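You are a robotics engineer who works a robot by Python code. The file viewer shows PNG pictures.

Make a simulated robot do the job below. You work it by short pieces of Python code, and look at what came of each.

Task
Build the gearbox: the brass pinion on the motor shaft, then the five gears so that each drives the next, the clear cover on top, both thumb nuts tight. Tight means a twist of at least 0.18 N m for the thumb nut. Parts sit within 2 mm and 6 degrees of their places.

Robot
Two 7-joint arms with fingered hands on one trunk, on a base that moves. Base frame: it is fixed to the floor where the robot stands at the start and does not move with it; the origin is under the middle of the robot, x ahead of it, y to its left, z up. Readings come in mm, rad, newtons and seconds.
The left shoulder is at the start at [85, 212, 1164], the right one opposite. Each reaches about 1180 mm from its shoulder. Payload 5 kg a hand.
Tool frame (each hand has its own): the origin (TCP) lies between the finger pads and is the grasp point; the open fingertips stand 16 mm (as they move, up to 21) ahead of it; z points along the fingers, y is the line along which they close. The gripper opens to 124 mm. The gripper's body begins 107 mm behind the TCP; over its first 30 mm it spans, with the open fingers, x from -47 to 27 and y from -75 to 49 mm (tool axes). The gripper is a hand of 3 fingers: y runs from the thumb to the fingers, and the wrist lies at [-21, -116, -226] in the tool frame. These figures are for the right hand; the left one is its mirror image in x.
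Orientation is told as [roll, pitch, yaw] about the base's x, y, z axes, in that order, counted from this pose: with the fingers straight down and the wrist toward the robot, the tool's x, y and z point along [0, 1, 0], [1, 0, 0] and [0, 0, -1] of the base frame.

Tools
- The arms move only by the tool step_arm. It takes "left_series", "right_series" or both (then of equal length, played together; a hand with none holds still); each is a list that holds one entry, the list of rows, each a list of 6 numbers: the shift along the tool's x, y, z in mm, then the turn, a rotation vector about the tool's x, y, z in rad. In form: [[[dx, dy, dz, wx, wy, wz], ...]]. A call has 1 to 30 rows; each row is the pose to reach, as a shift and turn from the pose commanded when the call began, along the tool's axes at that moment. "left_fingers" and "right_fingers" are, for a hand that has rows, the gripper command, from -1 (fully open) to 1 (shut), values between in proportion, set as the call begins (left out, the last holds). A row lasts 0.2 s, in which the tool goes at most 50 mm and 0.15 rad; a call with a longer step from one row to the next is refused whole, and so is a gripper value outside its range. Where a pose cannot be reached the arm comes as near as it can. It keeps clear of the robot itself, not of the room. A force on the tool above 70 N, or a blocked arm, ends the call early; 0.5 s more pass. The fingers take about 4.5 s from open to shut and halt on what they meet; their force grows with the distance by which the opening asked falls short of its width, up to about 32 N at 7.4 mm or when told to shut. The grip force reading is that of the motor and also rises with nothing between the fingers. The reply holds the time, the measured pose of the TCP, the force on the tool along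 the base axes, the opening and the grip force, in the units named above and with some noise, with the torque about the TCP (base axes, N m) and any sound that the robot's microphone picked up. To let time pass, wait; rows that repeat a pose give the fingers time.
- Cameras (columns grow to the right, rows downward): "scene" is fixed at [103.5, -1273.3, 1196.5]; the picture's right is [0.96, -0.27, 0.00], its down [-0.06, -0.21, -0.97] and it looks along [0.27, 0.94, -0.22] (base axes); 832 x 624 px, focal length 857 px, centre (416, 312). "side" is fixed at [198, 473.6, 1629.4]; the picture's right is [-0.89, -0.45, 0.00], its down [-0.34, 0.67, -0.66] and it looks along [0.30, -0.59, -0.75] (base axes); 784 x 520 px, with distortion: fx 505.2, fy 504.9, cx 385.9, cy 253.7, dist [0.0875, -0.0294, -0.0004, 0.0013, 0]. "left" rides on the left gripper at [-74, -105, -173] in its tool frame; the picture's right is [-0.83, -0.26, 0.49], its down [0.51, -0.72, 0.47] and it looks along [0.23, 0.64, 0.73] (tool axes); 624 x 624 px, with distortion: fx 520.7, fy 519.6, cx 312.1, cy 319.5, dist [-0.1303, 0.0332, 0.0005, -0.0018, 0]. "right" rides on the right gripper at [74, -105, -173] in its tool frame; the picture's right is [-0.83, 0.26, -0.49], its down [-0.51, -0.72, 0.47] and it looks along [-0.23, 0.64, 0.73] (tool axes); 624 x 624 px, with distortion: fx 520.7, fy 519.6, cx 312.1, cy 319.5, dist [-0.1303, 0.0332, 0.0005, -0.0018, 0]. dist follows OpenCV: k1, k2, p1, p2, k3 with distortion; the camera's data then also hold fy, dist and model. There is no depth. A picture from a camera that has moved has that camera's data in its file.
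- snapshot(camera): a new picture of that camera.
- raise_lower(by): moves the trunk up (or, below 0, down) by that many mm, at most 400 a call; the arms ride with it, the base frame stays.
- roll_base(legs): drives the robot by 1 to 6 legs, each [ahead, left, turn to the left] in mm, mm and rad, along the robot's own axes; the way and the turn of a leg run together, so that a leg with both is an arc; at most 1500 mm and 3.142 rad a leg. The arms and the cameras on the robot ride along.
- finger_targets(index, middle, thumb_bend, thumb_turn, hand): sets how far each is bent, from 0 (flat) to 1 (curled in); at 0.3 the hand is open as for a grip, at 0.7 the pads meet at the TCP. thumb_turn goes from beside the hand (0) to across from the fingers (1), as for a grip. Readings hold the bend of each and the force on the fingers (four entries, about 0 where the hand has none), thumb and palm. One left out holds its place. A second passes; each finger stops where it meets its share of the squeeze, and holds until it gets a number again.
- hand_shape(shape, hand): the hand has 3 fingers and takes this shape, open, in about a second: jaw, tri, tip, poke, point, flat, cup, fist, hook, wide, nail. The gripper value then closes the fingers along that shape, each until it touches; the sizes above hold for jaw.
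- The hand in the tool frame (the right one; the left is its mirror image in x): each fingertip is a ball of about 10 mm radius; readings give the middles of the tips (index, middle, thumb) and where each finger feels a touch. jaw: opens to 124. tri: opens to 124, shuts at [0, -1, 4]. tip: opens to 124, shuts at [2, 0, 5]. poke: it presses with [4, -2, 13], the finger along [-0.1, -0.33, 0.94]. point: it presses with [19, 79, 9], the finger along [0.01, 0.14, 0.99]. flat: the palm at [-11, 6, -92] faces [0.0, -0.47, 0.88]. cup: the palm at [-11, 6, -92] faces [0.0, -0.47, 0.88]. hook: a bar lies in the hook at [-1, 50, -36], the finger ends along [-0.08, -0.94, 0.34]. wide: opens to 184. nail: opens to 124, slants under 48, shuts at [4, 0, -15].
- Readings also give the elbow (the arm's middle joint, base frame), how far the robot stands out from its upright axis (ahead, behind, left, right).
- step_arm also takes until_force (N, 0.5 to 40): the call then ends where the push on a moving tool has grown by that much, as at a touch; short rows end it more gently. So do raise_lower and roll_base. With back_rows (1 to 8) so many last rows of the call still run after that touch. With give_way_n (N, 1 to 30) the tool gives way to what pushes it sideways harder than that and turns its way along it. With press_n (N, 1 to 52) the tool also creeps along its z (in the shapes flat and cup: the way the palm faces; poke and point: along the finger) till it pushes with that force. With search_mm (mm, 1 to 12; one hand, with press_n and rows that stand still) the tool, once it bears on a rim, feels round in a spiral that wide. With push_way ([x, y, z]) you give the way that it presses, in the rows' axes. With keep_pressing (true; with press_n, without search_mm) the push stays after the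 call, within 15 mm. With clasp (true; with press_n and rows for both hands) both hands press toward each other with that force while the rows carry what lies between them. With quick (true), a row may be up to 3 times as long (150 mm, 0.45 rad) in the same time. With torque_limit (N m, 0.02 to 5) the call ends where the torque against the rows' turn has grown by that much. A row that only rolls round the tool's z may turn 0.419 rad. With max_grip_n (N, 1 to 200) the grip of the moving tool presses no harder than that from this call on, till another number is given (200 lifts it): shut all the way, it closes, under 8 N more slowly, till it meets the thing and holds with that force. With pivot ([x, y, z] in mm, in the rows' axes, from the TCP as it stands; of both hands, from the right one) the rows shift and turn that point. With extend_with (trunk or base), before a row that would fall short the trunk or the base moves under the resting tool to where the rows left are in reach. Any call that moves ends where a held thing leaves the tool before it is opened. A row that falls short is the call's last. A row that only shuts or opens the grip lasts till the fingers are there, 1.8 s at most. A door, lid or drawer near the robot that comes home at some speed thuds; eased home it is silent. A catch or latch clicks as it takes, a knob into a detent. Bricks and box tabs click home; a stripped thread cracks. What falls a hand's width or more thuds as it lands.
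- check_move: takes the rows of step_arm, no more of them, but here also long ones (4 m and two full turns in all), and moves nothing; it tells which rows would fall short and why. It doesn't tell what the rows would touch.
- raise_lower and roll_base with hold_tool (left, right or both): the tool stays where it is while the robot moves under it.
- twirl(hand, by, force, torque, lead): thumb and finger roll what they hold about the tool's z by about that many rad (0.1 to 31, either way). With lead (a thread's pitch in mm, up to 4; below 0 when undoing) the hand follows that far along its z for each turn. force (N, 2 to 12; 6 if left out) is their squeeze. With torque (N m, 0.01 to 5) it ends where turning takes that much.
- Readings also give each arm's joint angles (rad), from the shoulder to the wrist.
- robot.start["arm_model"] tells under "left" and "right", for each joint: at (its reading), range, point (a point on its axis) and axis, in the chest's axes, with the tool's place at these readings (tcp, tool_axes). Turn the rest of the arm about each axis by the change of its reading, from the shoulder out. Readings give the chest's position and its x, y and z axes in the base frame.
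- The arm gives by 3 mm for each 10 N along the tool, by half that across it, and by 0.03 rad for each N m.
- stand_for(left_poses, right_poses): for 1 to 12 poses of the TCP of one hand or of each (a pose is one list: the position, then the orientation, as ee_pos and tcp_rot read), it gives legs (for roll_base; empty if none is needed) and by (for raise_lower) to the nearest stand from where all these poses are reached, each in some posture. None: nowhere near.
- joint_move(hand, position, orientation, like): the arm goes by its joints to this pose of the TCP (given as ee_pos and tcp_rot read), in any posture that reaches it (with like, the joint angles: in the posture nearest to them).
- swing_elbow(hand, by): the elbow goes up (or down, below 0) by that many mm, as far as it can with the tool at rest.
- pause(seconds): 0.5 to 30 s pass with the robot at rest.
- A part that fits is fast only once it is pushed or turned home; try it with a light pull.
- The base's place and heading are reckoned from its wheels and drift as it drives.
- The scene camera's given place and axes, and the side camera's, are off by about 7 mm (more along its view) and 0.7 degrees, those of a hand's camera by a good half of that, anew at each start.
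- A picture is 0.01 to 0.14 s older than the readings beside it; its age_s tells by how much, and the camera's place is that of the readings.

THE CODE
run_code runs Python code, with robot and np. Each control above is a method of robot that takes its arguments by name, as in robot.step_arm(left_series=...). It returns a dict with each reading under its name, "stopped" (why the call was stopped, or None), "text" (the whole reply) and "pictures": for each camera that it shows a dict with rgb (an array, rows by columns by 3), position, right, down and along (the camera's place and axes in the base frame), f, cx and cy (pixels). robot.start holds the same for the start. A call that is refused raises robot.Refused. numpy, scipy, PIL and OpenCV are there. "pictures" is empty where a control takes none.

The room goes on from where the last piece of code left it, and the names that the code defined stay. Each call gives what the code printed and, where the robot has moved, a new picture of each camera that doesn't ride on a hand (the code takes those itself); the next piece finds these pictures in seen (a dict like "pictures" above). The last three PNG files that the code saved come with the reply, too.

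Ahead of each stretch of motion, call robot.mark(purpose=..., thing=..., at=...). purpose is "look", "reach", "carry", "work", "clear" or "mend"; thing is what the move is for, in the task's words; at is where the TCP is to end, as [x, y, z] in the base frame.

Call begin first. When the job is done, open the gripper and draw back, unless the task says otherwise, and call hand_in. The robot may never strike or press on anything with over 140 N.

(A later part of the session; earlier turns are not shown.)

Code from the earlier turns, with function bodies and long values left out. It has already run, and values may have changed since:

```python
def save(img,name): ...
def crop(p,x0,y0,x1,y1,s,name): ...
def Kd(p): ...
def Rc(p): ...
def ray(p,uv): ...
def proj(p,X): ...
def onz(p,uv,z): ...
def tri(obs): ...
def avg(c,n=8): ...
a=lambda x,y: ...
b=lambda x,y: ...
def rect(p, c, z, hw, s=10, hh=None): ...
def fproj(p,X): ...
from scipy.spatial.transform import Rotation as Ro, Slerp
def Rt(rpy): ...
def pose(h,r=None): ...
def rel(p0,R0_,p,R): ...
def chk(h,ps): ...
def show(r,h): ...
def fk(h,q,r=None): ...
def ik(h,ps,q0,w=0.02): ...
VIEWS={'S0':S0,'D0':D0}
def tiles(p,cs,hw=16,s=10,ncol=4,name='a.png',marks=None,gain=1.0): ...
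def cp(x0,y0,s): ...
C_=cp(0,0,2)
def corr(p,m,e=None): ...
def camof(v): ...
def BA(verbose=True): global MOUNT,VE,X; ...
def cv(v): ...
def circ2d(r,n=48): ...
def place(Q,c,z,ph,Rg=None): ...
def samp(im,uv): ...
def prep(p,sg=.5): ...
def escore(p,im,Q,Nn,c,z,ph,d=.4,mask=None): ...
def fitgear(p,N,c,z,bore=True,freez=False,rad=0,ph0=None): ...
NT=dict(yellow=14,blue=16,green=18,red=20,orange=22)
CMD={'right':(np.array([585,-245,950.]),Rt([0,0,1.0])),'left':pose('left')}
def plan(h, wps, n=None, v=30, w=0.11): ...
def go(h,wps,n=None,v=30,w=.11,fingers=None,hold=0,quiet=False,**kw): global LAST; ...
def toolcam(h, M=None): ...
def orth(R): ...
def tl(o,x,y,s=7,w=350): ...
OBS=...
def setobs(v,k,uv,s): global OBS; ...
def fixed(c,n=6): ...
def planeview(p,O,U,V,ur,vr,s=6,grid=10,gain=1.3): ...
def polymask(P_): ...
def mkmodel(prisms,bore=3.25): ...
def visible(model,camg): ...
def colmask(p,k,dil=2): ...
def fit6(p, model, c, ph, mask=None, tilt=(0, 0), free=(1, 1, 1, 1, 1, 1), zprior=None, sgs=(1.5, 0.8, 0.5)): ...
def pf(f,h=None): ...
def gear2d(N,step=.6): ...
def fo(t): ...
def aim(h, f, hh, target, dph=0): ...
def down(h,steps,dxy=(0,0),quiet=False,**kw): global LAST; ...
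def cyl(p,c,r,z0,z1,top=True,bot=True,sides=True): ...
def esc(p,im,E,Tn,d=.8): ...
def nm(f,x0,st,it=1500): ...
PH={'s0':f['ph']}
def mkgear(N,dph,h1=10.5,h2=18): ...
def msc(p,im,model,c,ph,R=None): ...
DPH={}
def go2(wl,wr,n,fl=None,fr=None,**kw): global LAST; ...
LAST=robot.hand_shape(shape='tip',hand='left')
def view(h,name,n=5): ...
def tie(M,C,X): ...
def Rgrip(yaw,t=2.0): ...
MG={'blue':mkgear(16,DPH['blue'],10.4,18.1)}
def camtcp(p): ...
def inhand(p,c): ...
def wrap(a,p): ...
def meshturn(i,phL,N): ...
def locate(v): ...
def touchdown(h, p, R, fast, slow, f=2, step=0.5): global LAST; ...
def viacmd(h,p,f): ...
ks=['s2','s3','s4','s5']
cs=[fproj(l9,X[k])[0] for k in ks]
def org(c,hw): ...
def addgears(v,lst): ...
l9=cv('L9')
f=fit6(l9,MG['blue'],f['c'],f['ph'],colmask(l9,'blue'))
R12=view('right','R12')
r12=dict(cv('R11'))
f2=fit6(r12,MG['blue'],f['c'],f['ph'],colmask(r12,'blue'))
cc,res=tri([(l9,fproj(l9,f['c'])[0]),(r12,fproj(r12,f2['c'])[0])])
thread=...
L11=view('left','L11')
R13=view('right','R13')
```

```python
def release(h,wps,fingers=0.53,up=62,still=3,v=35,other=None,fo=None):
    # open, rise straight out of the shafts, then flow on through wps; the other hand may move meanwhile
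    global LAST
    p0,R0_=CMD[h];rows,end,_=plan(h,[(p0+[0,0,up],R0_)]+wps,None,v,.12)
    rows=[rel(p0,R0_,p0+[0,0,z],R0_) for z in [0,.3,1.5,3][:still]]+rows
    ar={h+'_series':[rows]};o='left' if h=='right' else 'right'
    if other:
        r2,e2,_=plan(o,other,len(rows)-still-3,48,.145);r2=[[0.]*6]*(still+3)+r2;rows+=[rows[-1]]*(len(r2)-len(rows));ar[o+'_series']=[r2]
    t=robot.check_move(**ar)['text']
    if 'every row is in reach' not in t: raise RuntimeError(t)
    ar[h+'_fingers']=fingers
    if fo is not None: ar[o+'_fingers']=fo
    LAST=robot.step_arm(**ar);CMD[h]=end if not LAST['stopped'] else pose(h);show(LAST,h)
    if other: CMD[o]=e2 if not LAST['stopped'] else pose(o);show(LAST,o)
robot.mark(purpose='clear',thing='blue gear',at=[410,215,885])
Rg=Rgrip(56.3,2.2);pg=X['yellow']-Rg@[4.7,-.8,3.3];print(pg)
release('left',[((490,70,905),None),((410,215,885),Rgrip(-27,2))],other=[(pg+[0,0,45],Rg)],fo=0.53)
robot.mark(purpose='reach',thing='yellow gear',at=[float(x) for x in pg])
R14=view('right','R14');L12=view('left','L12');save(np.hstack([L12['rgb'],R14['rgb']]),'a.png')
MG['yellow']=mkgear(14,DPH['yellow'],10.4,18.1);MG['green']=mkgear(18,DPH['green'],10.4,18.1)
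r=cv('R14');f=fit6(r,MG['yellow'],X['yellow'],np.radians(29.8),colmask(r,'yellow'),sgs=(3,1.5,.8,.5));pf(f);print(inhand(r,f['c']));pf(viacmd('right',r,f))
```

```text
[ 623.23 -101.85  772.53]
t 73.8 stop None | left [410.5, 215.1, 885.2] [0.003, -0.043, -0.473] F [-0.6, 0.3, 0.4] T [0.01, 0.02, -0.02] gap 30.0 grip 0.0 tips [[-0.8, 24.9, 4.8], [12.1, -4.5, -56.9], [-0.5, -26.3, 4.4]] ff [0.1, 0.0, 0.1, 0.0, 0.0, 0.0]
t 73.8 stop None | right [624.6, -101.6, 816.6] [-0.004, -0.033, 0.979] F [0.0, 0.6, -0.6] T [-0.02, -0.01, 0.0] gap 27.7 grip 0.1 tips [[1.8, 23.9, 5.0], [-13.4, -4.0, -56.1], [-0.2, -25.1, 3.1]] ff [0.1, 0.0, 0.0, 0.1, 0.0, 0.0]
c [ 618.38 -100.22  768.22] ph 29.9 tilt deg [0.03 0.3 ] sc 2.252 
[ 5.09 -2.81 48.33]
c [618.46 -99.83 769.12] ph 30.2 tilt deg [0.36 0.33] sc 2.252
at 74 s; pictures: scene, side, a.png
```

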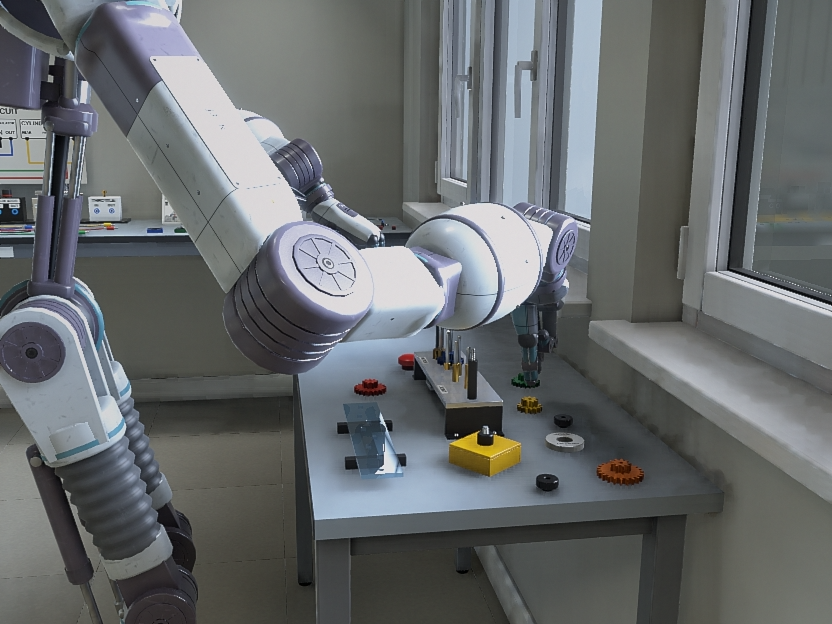

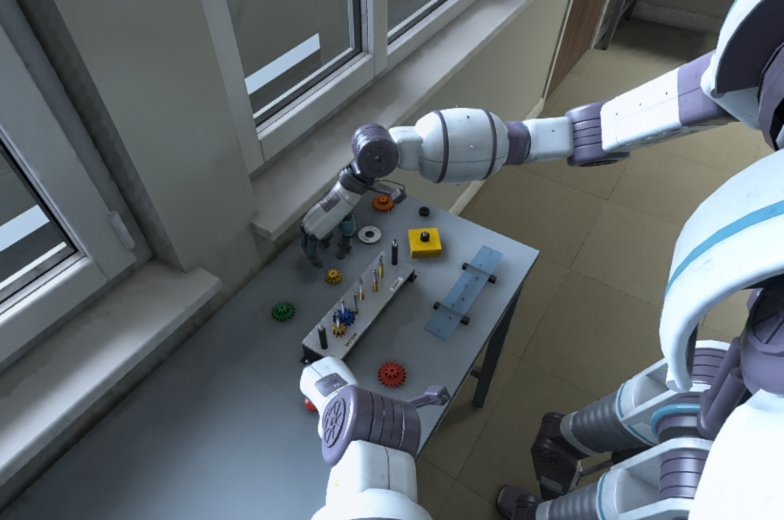

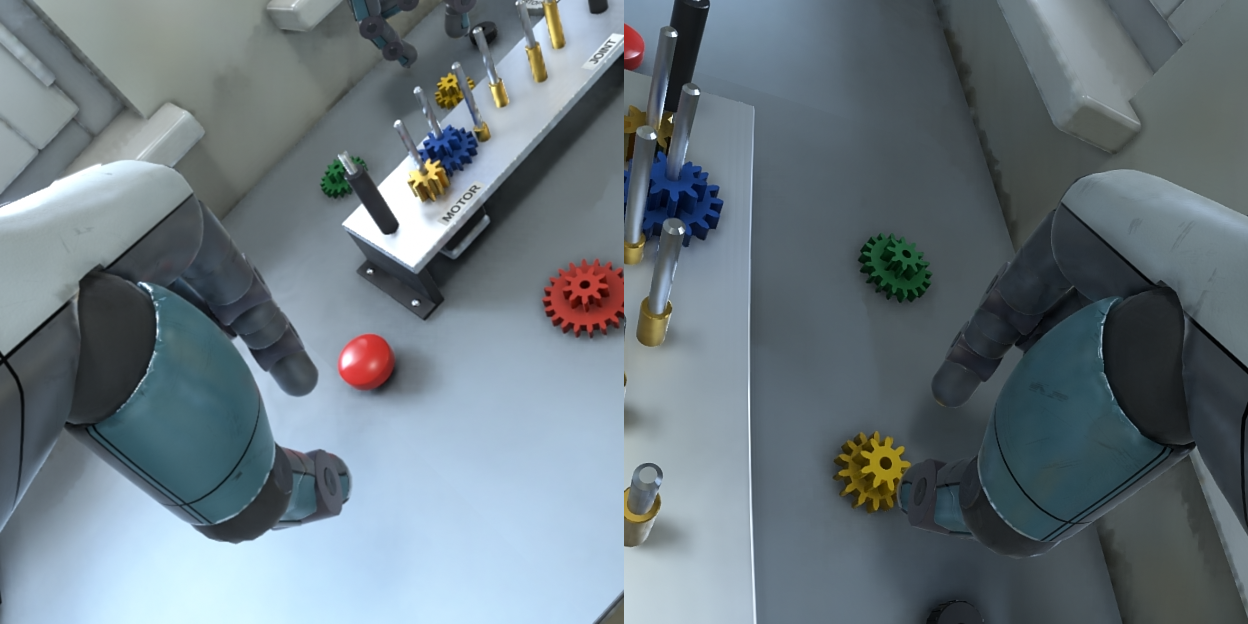

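```python
def tipfit(p,k,r1=1.95,r2=2.95,dz=1.5,rad=6):
    # find the flat top of a shaft: flat rim, chamfer rim and the upper sides
    im=prep(p,.6);c=X[k]
    def mod(c):
        t=np.arange(32)*2*np.pi/32;E=np.c_[c[0]+r1*np.cos(t),c[1]+r1*np.sin(t),np.full(32,c[2])];Tn=np.c_[-np.sin(t),np.cos(t),np.zeros(32)]
        e,tn=cyl(p,c,r2,c[2]-8,c[2]-dz,bot=False);return np.r_[E,e],np.r_[Tn,tn]
    E,Tn=mod(c);u=fproj(p,E);t=fproj(p,E+.1*Tn)-u;n=np.c_[-t[:,1],t[:,0]];n*=.7/np.linalg.norm(n,axis=1)[:,None]
    sc=lambda d:-(np.linalg.norm(samp(im,u+d+n)-samp(im,u+d-n),axis=1)**.6).mean()
    g=np.arange(-rad,rad+.1,.75);d=min(((sc(np.array([a_,b_])),a_,b_) for a_ in g for b_ in g))[1:]
    s=nm(sc,d,.3);return fproj(p,c)[0]+s.x,-s.fun
for v,kk in [('L9',['s2','s3','s4']),('R11',['s0','s1','s3','s4','s5']),('R5',['s0','s2','s3'])]:
    for k in kk: print(v,k,tipfit(cv(v),k)[0]-[o[2] for o in OBS if o[:2]==(v,k)][0])
def addtips(v,kk,name=None):
    p=cv(v);cs=[]
    for k in kk:
        uv,s=tipfit(p,k);setobs(v,k,uv,.35);cs.append(uv)
    if name: tiles(p,cs,16,8,len(cs),name,marks=cs)
addtips('R14',['s0','s1','s2','s3','s5'],'b.png');addgears('R14',['green','yellow']);r=locate('R14')
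addtips('L12',['s0','s1','s2','s3'],'c.png');addgears('L12',['red','g0']);l=locate('L12')
for p_ in (r,l):
    f1=fit6(p_,MG['blue'],np.r_[X['s1'][:2],820],np.radians(-7.3),colmask(p_,'blue'),free=(1,1,0,0,0,1));pf(f1);setobs('R14' if p_ is r else 'L12','g1',fproj(p_,f1['c'])[0],.3)
PH['s1']=f1['ph'];print(tri([(cv(o[0]),o[2]) for o in OBS if o[1]=='g1']))
c,phR,_=fitgear(l,9,X['red'],769.2,rad=.7)
for N in (19,20,21): print(N,fitgear(l,N,c,758.8,bore=False))
phR=wrap(phR,2*np.pi/9);DPH['red']=fitgear(l,20,c,758.8,bore=False)[1]-phR;MG['red']=mkgear(20,DPH['red'],10.4,18.1);print(c,np.degrees([phR,DPH['red']]))
print(camtcp(r)[0],CMD['right'][0])
```

```text
L9 s2 [-0.52  0.21]
L9 s3 [-0.72 -0.84]
L9 s4 [-0.07 -0.74]
R11 s0 [0.54 0.22]
R11 s1 [0.19 0.28]
R11 s3 [0.21 0.3 ]
R11 s4 [-0.24  3.81]
R11 s5 [ 0.26 -0.23]
R5 s0 [ 0.5  -0.53]
R5 s2 [-0.17  0.01]
R5 s3 [-0.02  0.06]
green [663.98  24.87 769.06] 6.795955550113756 2.18
yellow [ 617.85 -100.43  769.2 ] 29.86820097354758 3.07
locate R14 [ 0.63  0.56  0.75 -0.   -0.15  0.15] res [-2.13 -0.48  0.55  0.18  1.63 -0.07 -0.8   0.76  0.22 -0.69  0.52 -0.65  0.07  0.73]
red [397.8   52.82 769.15] 0.17968499670529672 2.22
g0 [515.37  41.59 818.23] 13.104549439082751 2.06
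locate L12 [ 0.54  0.2   0.42  0.11 -0.32 -0.21] res [ 1.03  0.21  1.46 -0.97  0.16 -0.48 -1.07 -0.33 -0.91  0.79 -0.48  0.12]
c [524.47  11.44 820.  ] ph -7.2 tilt deg [0. 0.] sc 1.86 
c [524.6   10.64 820.  ] ph -7.4 tilt deg [0. 0.] sc 2.144 
(array([524.32,  10.96, 820.39]), [0.1, 0.1])
19 (array([397.5,  54.3, 758.8]), np.float64(0.014065574329648407), np.float64(1.1433708788693009))
20 (array([398.41,  53.14, 758.8 ]), np.float64(0.27945993766081784), np.float64(1.7147341593003824))
21 (array([399.29,  52.  , 758.8 ]), np.float64(0.22741200588014668), np.float64(0.9921796329141088))
[398.45  53.09 769.2 ] [ 0.02 15.99]
[ 623.74 -101.44  817.38] [ 623.23 -101.85  817.53]
at 74 s; pictures: b.png, c.png
```

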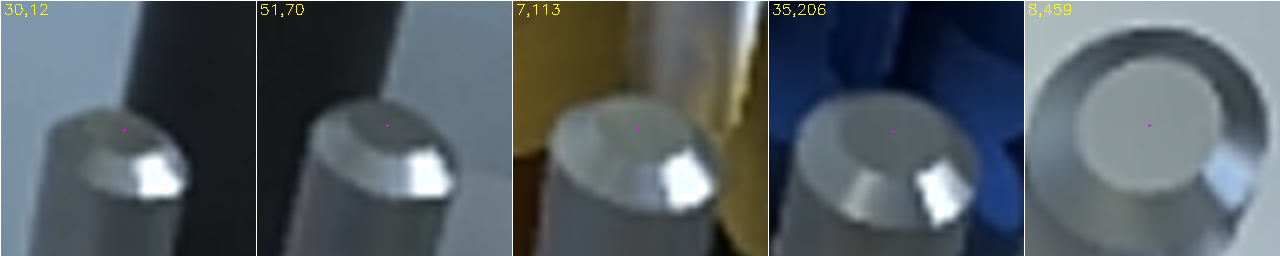

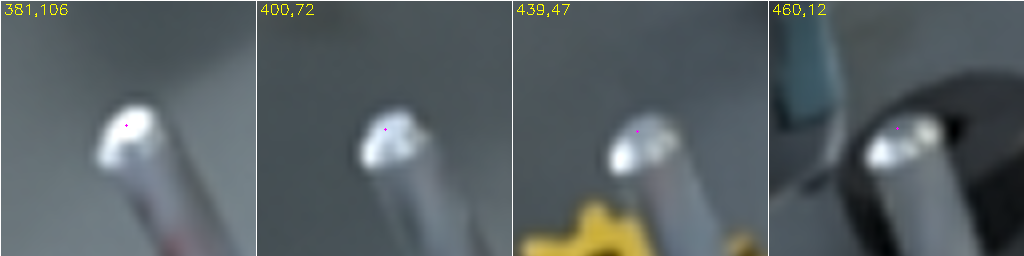

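```python
pg2=pg-(camtcp(r)[0]-CMD['right'][0])
go('right',[(pg2,Rg)],n=6,hold=1)
R15=view('right','R15');r=cv('R15');f=fit6(r,MG['yellow'],X['yellow'],np.radians(29.8),colmask(r,'yellow'),sgs=(3,1.5,.8,.5));pf(f);ih=inhand(r,f['c']);print(ih)
if abs(ih[0]-4.7)<1.3 and abs(ih[1]+.8)<2 and 2.2<ih[2]<3.9:
    down('right',[0]*5,fingers=1,max_grip_n=8);print(LAST.get('right_touch'))
    R16=view('right','R16');r=cv('R16');f=fit6(r,MG['yellow'],X['yellow'],np.radians(29.8),colmask(r,'yellow'),sgs=(3,1.5,.8,.5));pf(f);print(inhand(r,f['c']))
tiles(r,[(311,437)],100,5,1,'a.png',marks=f['uv']);
```

```text
rows 7  t 75.3 stop None | right [622.4, -101.1, 771.1] [-0.006, -0.036, 0.977] F [-0.3, -0.1, 0.3] T [-0.03, -0.01, -0.01] gap 27.7 grip 0.0 tips [[1.8, 23.9, 5.0], [-13.4, -4.0, -56.1], [-0.2, -25.1, 3.1]] ff [0.0, 0.0, 0.1, 0.0, 0.0, 0.1]
c [618.69 -99.21 770.27] ph 29.9 tilt deg [-0.18 -0.01] sc 2.03 
[ 4.83 -0.69  3.14]
t 77.2 stop None | right [622.5, -101.4, 771.3] [-0.006, -0.036, 0.977] F [0.0, -0.3, -0.6] T [0.01, 0.01, -0.01] gap 22.8 grip 7.7 tips [[2.0, 19.6, 4.9], [-12.5, -4.6, -69.2], [-0.5, -19.7, 2.9]] ff [6.2, 0.0, 0.0, 0.0, 6.0, 0.1]
 mean [0.1, -0.1, 0.12] []
[[2.1, 14.4, 4.8], None, [2.2, -12.6, 5.1]]
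c [619.22 -98.01 770.21] ph 28.8 tilt deg [0.38 0.2 ] sc 2.025 
[5.28 0.77 3.4 ]
at 77 s; pictures: scene, side, a.png
```

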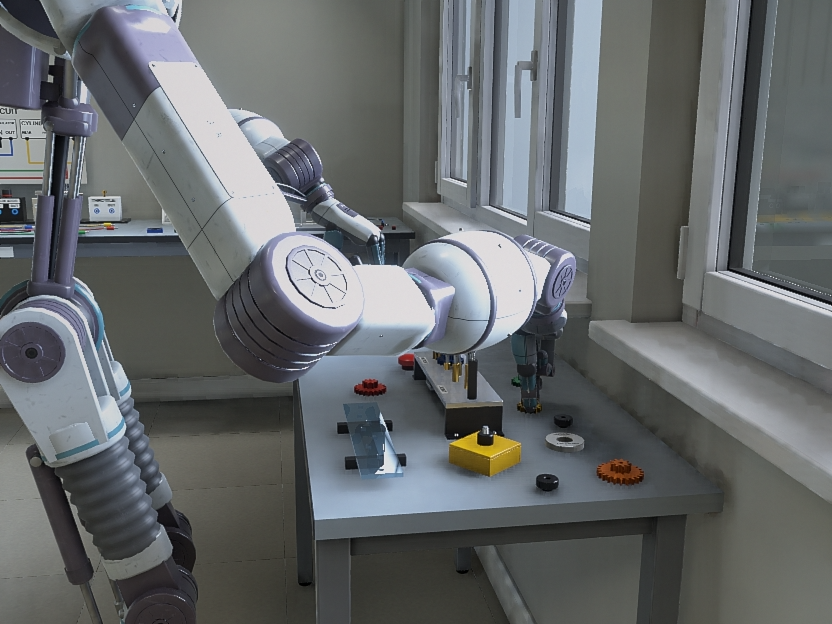

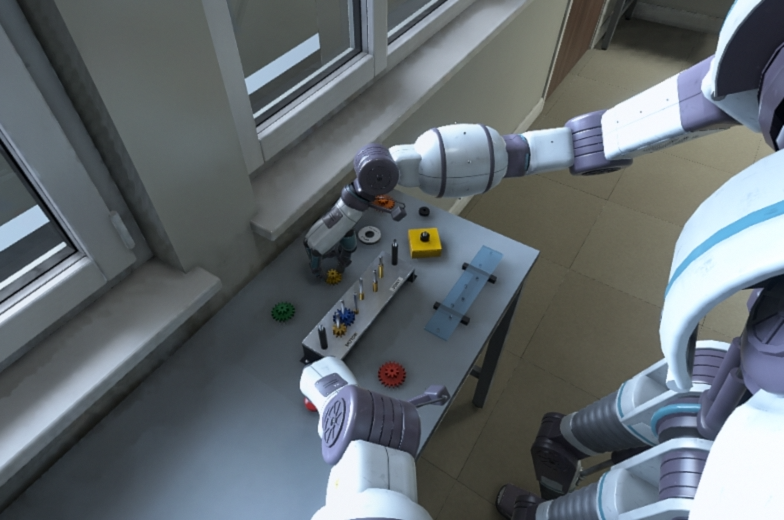

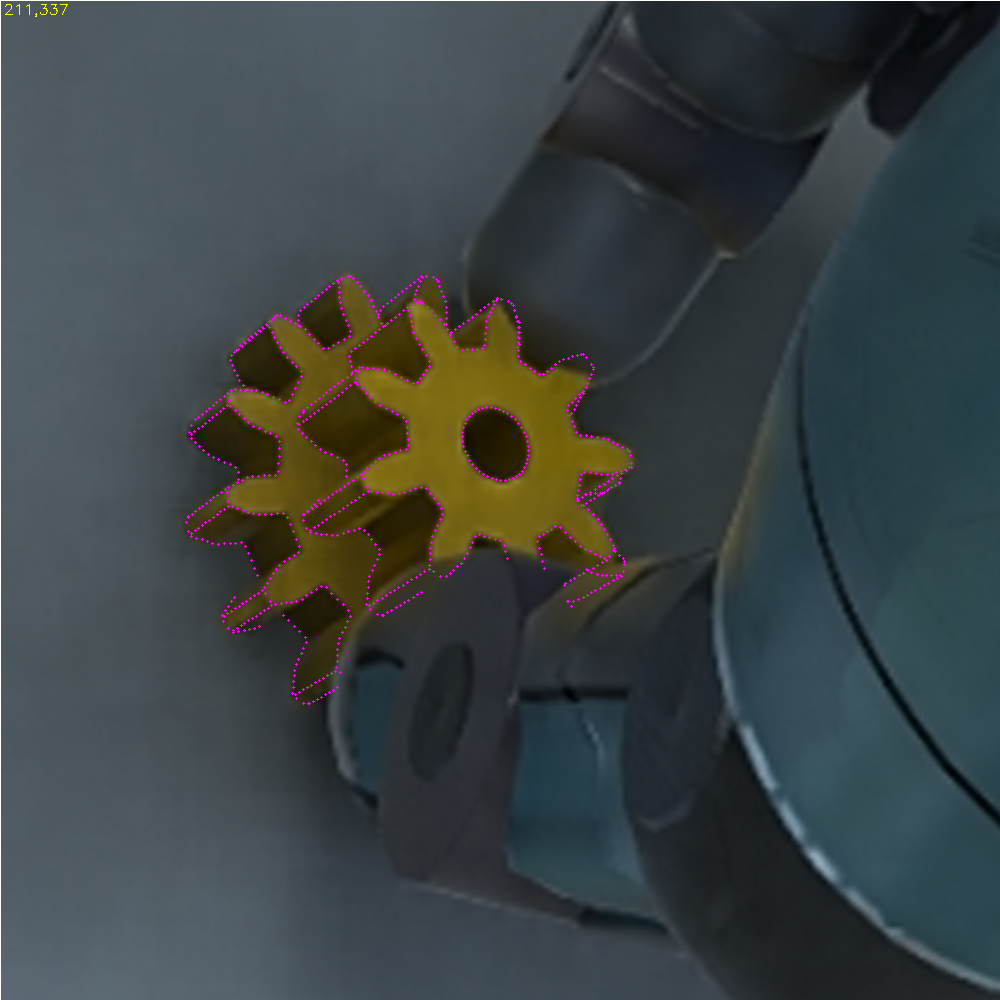

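```python
def carry(h,wps,pre=(.7,2,4.5,9),v=26):
    global LAST
    p0,R0_=CMD[h];CMD[h]=(p0+[0,0,pre[-1]],R0_);rows,end,Pp=plan(h,wps,None,v,.11);CMD[h]=(p0,R0_)
    d=R0_.T@[0,0,pre[-1]];rows=[rel(p0,R0_,p0+[0,0,z],R0_) for z in pre]+[[float(r_[i]+d[i]) for i in range(3)]+r_[3:] for r_ in rows]
    t=robot.check_move(**{h+'_series':[rows]})['text']
    if 'every row is in reach' not in t: raise RuntimeError(t)
    LAST=robot.step_arm(**{h+'_series':[rows]});CMD[h]=end if not LAST['stopped'] else pose(h);show(LAST,h)
def yawof(R): return np.arctan2(R[1,1],R[0,1])
def bestturn(h,i,k,g,pref):
    P_=2*np.pi/NT[k];dp=meshturn(i,g['ph']+DPH[k],NT[k]);want=np.radians(pref)-yawof(CMD[h][1]);return want+wrap(dp-want,P_)
g=viacmd('right',r,f);dp=bestturn('right',2,'yellow',g,2);p,R=aim('right',g,18.1,X['s2']+[0,0,13],dp);print(np.degrees([dp,yawof(R)]),p)
robot.mark(purpose='carry',thing='yellow gear',at=[float(p[0]),float(p[1]),833])
carry('right',[((612,-92,868),None),((560,-45,910),None),(p,R)])
R17=view('right','R17');r=cv('R17');crop(R17,0,0,624,624,2,'a.png')
f=fit6(r,MG['yellow'],X['s2']+[0,0,31],g['ph']+dp,colmask(r,'yellow'),sgs=(3,1.5,.8,.5));pf(f,18.1);print(inhand(r,f['c']))
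tiles(r,[(311,437)],100,5,1,'b.png',marks=f['uv']);
```

```text
[-45.11  11.22] [510.81 -19.55 899.06]
t 81.4 stop None | right [511.9, -19.2, 896.8] [-0.017, -0.034, 0.193] F [0.3, -0.1, 0.3] T [0.01, 0.01, -0.01] gap 22.8 grip 7.9 tips [[2.0, 19.6, 4.9], [-12.3, -3.1, -71.1], [-0.5, -19.7, 2.9]] ff [6.2, 0.0, 0.0, 0.1, 6.1, 0.0]
c [511.42 -12.81 894.47] ph -16.3 tilt deg [-0.44 -0.38] sc 2.104 ('bottom', array([511.54, -12.94, 876.37]))
[5.28 0.88 3.53]
at 81 s; pictures: scene, side, a.png, b.png
```

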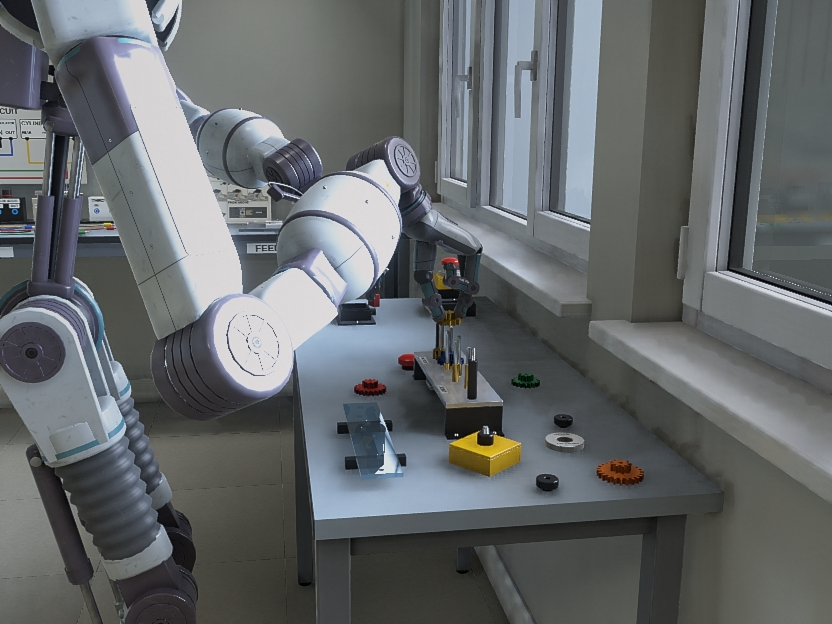

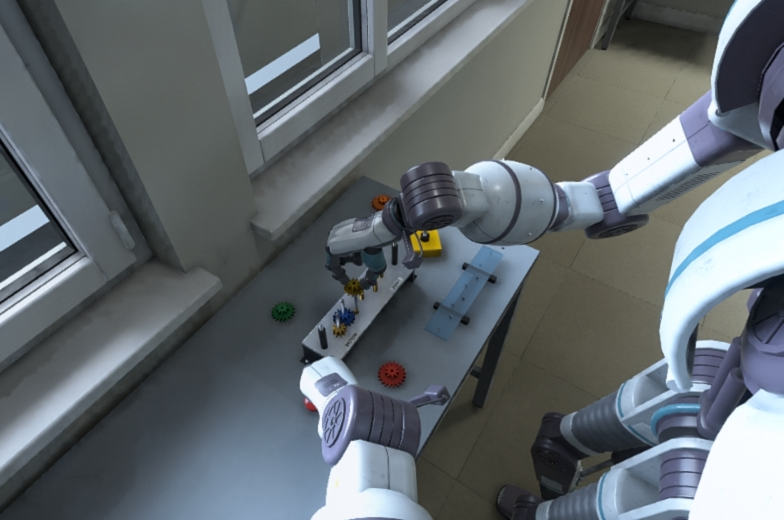

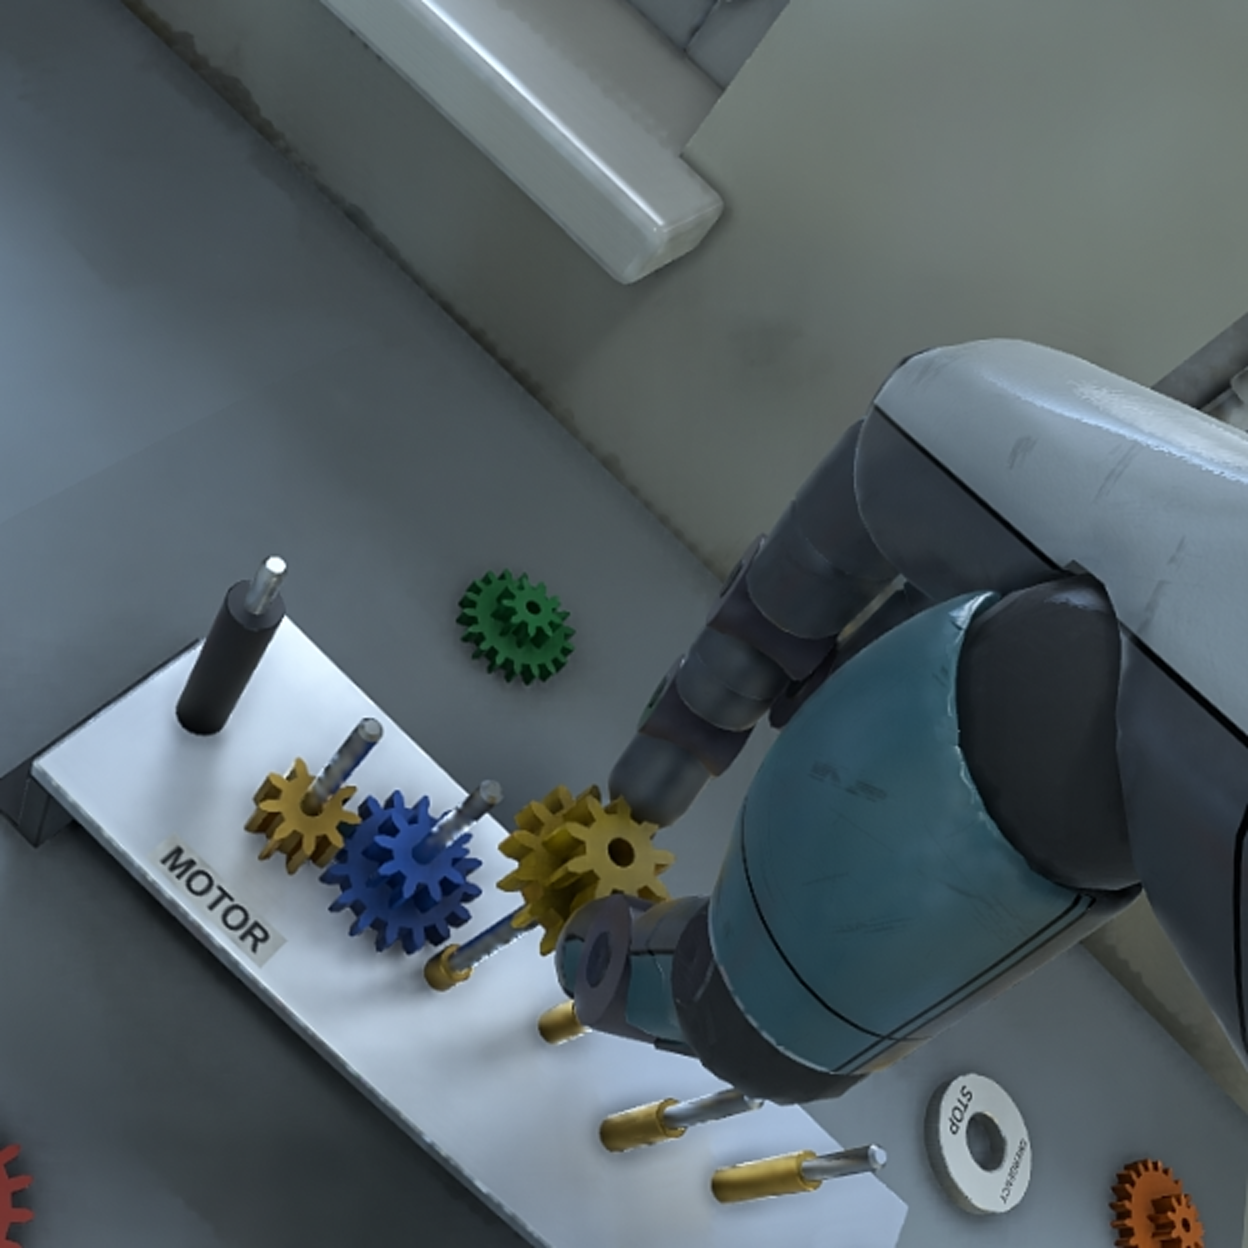

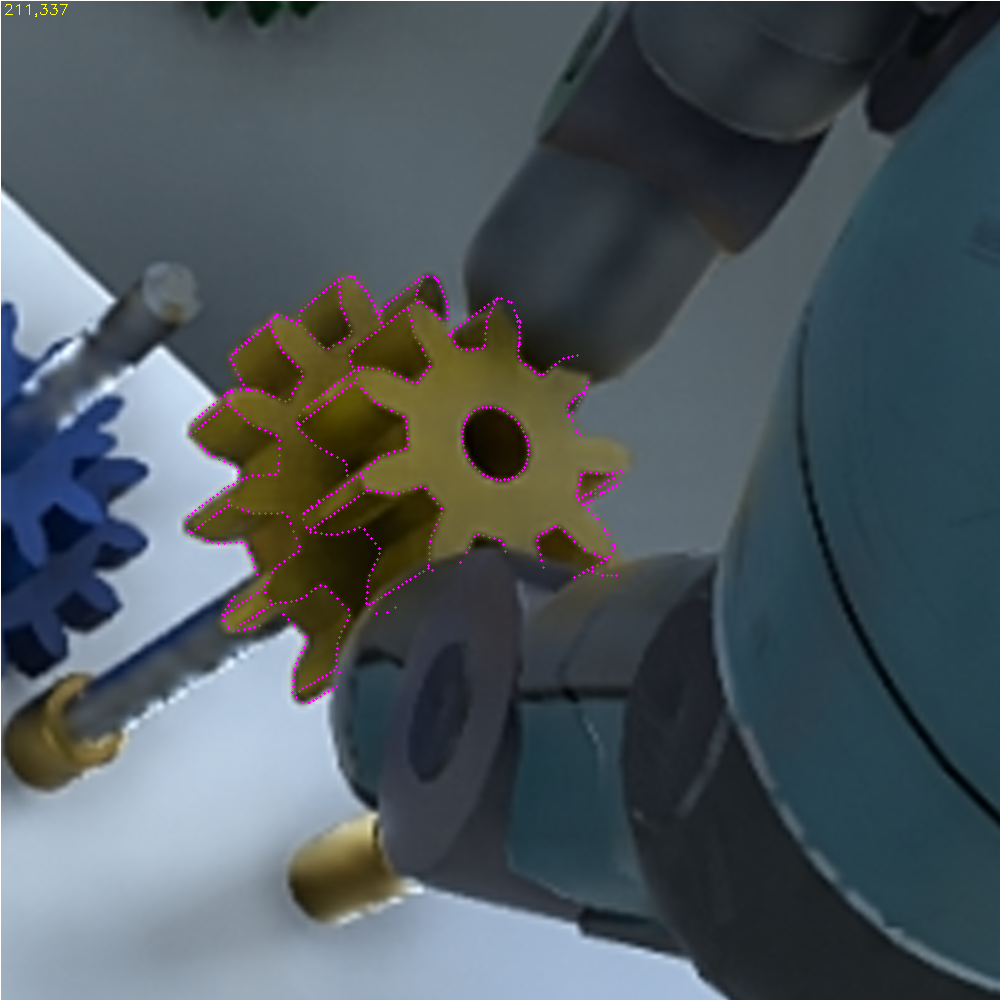

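```python
X['g1']=np.r_[X['s1'][:2],820.3]
addtips('R17',['s0','s1','s5'],'c.png');setobs('R17','postM',C_(276,565),.6);addgears('R17',['green','g0','g1','orange']);BA();r=cv('R17')
f=fit6(r,MG['yellow'],f['c'],f['ph'],colmask(r,'yellow'),sgs=(3,1.5,.8,.5));pf(f,18.1);print(inhand(r,f['c']),camtcp(r)[0],CMD['right'][0])
L13=view('left','L13');l=dict(cv('L12'));l['rgb']=L13['rgb']
f2=fit6(l,MG['yellow'],f['c'],f['ph'],colmask(l,'yellow'));pf(f2,18.1)
print(tri([(r,fproj(r,f['c'])[0]),(l,fproj(l,f2['c'])[0])]))
tiles(l,[(440,50)],60,7,1,'b.png',marks=list(f2['uv'])+[fproj(l,X['s%d'%i])[0] for i in range(4)]);
```

```text
green [664.73  27.78 769.06] 7.441264950618328 1.81
g0 [516.48  42.07 818.23] 12.795890970037622 2.74
g1 [524.38  12.02 820.3 ] 32.77413415919774 2.52
orange [ 630.62 -362.1   769.16] 16.177390572165532 1.74
cost 121.73665246334009
scene [ 0.19  3.63 -6.23 -2.25  1.73  9.33]
side [-0.04 -2.28 -0.3   4.34 -0.13  0.5 ]
left [ 1.27  1.6  -1.73  2.31  2.    0.91]
right [-1.6  -1.32  2.57 -1.08 -2.53 -1.16]
blue [388.68 180.3  768.56]
cFR [ 540.54 -183.83  799.38]
cNL [487.75 101.09 799.37]
cNR [ 457.88 -176.9   799.34]
cov1 [332.26 -54.75 769.01]
cov2 [383.74 -59.35 768.99]
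cov3 [ 354.17 -330.    768.95]
cov4 [ 303.75 -323.35  768.99]
g0 [516.84  41.25 817.75]
g1 [524.61  11.09 820.05]
green [665.71  26.57 768.46]
nutA [ 524.71 -378.3   764.87]
nutB [ 638.7  -179.91  764.83]
orange [ 631.91 -364.86  768.57]
pinion [ 585.93 -177.99  765.99]
postJ [ 501.16 -163.81  874.07]
postM [527.23  80.54 874.07]
red [398.79  52.91 768.6 ]
s0 [516.96  41.37 864.14]
s1 [524.31  11.19 863.99]
s2 [510.94 -14.26 864.09]
s3 [518.32 -49.65 864.16]
s4 [503.51 -80.01 864.09]
s5 [ 510.2  -118.05  864.18]
yellow [619.37 -99.63 768.6 ]
res ('R17', 's1') [ 6.76 -5.98]
[np.float64(31.07), np.float64(28.75), np.float64(36.15), np.float64(33.78), np.float64(38.62)]
c [511.54 -13.59 894.49] ph -16.3 tilt deg [-0.52 -0.43] sc 2.104 ('bottom', array([511.68, -13.76, 876.39]))
[5.   1.16 3.91] [511.22 -18.68 898.44] [510.81 -19.55 899.06]
c [511.15 -13.84 894.14] ph -16.3 tilt deg [-0.39 -0.91] sc 1.898 ('bottom', array([511.44, -13.97, 876.05]))
(array([511.49, -13.82, 894.15]), [0.3, 0.3])
at 81 s; pictures: c.png, b.png
```

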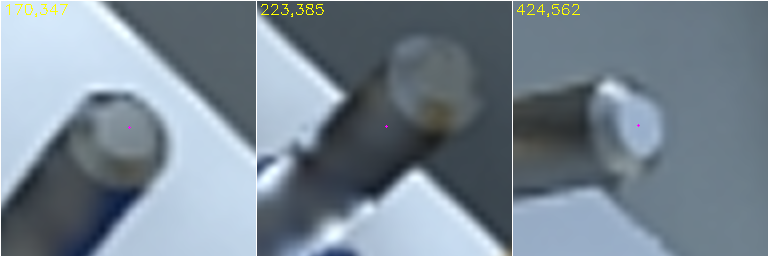

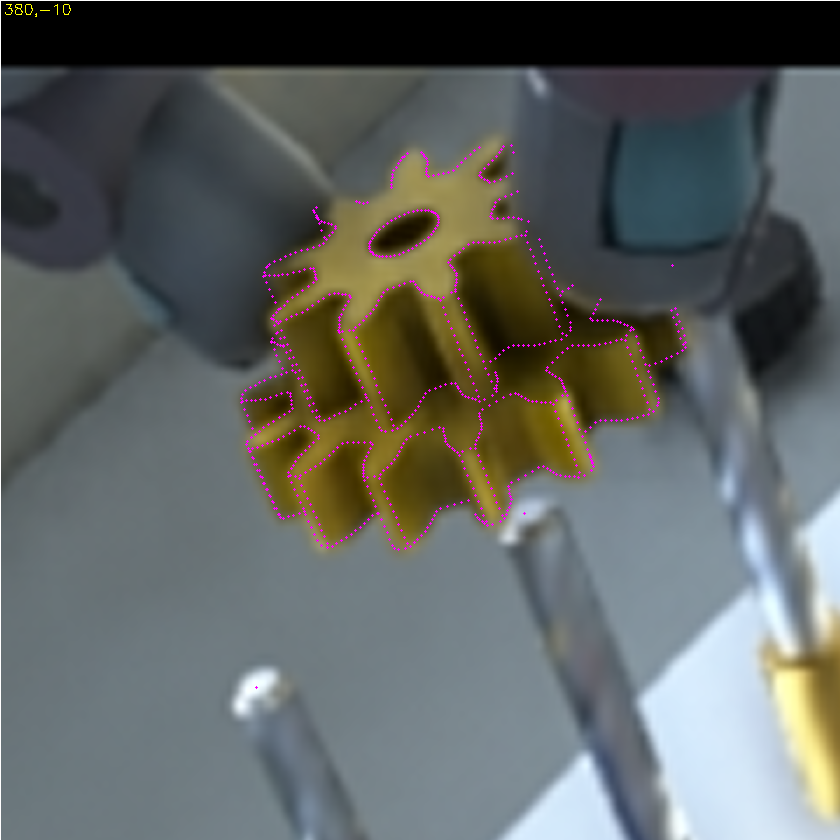

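```python
setobs('R17','s1',(245.4,394.3),.35);setobs('R17','s0',(185.6,362.4),.35);BA(False)
def both(va,vb,vbimg,k,f):
    p=cv(va);q=dict(cv(vb));q['rgb']=VIEWS[vbimg]['rgb']
    f=fit6(p,MG[k],f['c'],f['ph'],colmask(p,k));f2=fit6(q,MG[k],f['c'],f['ph'],colmask(q,k));pf(f,18.1);pf(f2,18.1)
    cc,res=tri([(p,fproj(p,f['c'])[0]),(q,fproj(q,f2['c'])[0])]);print(cc,res)
    assert np.linalg.norm(cc-f['c'])<2
    f['c']=cc;return f
f=both('R17','L12','L13','yellow',f);print(X['s2'],X['cNL'])
dp=meshturn(2,f['ph']+DPH['yellow'],14);print(np.degrees(dp));p,R=aim('right',f,18.1,X['s2']+[0,0,3],dp);PH['s2']=f['ph']+dp
st=[1.5,1,1,1,1,1,1.5,2.5,4,5,5,5,5,5,3.5,2]+[1.2]*4+[1.5,1.5,1.2,1,1,.8,.7];print(sum(st))
thread('right',p,R,3,st)
R18=view('right','R18');L14=view('left','L14');save(np.hstack([crop(R18,120,300,420,600,3,'a.png'),crop(L14,340,20,565,245,4,'a.png')]),'a.png')
```

```text
c [511.45 -13.72 894.43] ph -16.2 tilt deg [-0.48 -0.46] sc 2.104 ('bottom', array([511.6 , -13.87, 876.33]))
c [511.13 -13.82 894.2 ] ph -16.3 tilt deg [-0.39 -0.9 ] sc 1.898 ('bottom', array([511.41, -13.95, 876.1 ]))
[511.46 -13.88 894.15] [0.2, 0.2]
[510.91 -14.24 864.14] [487.71 101.11 799.42]
0.405133020229032
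57.5
t 88.2 stop stopped in row 30 (right hand): the force on the tool changed by as much as was asked; the commanded pose now lies on the row's line, as far along as the tool got | right [511.8, -18.6, 833.3] [-0.008, -0.028, 0.203] F [0.0, -0.5, 1.1] T [0.0, 0.01, 0.03] gap 20.3 grip 5.3 tips [[2.0, 19.6, 4.9], [-12.5, -2.9, -69.9], [0.7, -20.3, 3.6]] ff [5.2, 0.1, 0.1, 0.0, 5.3, 0.0]
[[1.7, 13.6, 6.0], None, [2.3, -12.6, 4.4]] [510.34 -19.96 833.3 ]
at 88 s; pictures: scene, side, a.png
```

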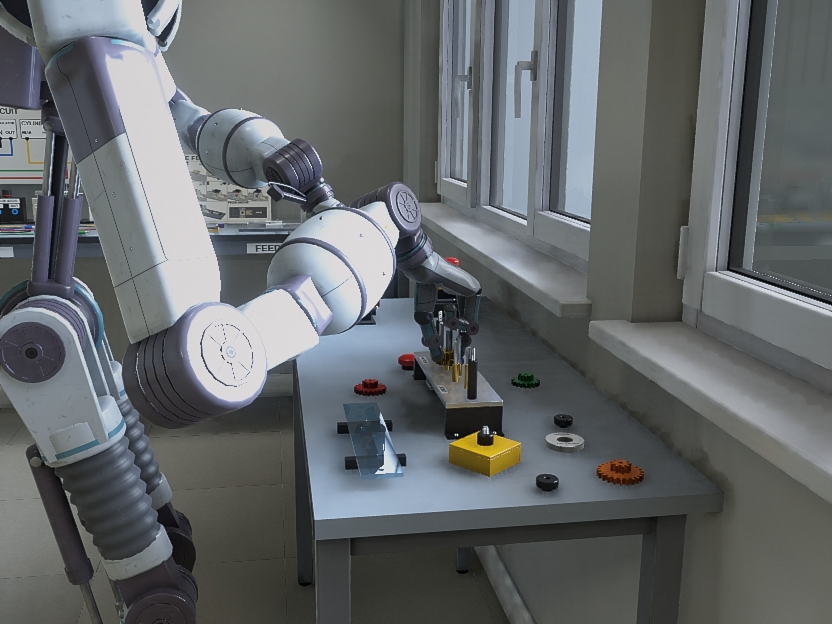

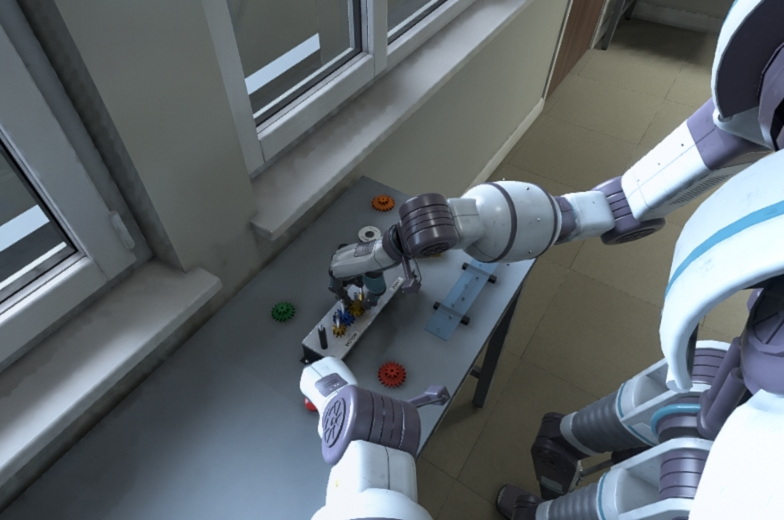

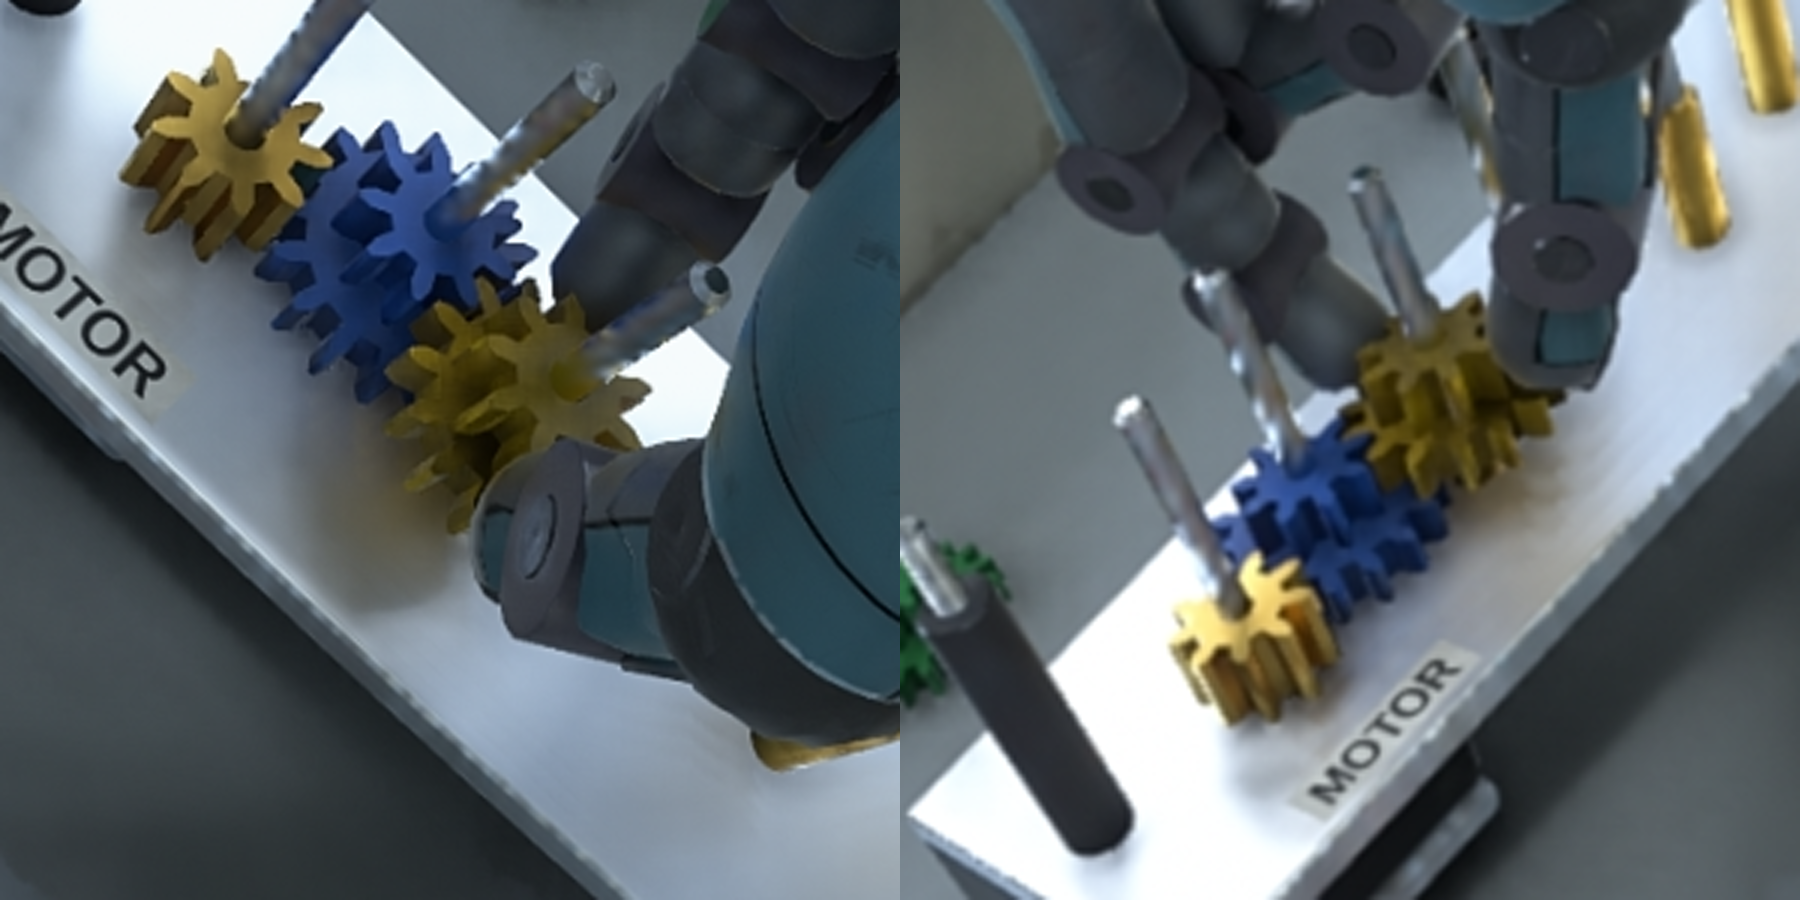

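```python
CMD['right']=(np.array([511.0,-19.2,833.0]),CMD['right'][1])
robot.mark(purpose='clear',thing='yellow gear',at=[612,-190,905])
release('right',[((545,-60,912),None),((612,-190,905),[0,0,1.05])],up=55)
Rg=Rgrip(-26.5,2.0);pg=X['red']-Rg@[-4.7,-.7,4.0];print(pg)
robot.mark(purpose='reach',thing='red gear',at=[float(x) for x in pg])
CMD['left']=(camtcp(cv('L12'))[0],CMD['left'][1]);print(CMD['left'][0])
go('left',[(pg+[0,8,50],Rg),(pg+[0,0,12],Rg)],n=9,fingers=0.56)
L15=view('left','L15');R19=view('right','R19');save(np.hstack([L15['rgb'],R19['rgb']]),'a.png')
l=cv('L15');f=fit6(l,MG['red'],X['red'],phR,colmask(l,'red'),sgs=(3,1.5,.8,.5));pf(f);print(inhand(l,f['c']));pf(viacmd('left',l,f))
tiles(l,[(330,447)],100,5,1,'b.png',marks=f['uv']);
```

```text
t 92.6 stop None | right [611.2, -191.0, 904.4] [-0.003, -0.001, 1.047] F [-0.4, 0.2, -0.1] T [-0.01, 0.03, -0.01] gap 30.0 grip 0.0 tips [[1.6, 24.5, 4.6], [-12.6, -3.8, -57.6], [0.1, -25.2, 4.2]] ff [0.0, 0.0, 0.1, 0.0, 0.0, 0.0]
[401.34  56.86 772.64]
[411.12 215.58 885.49]
rows 11  t 95.2 stop None | left [401.2, 58.0, 784.3] [0.003, -0.041, -0.463] F [0.9, 0.3, -0.7] T [0.03, -0.01, -0.02] gap 29.3 grip 0.0 tips [[-2.1, 22.7, 4.5], [13.3, -4.1, -56.7], [-0.1, -23.1, 3.1]] ff [0.1, 0.0, 0.0, 0.1, 0.1, 0.0]
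c [398.88  52.23 768.46] ph 0.4 tilt deg [ 0.37 -0.19] sc 1.926 
[-5.94 -1.24 15.65]
c [398.07  51.84 768.96] ph 0.3 tilt deg [0.42 0.16] sc 1.926
at 95 s; pictures: scene, side, a.png, b.png
```

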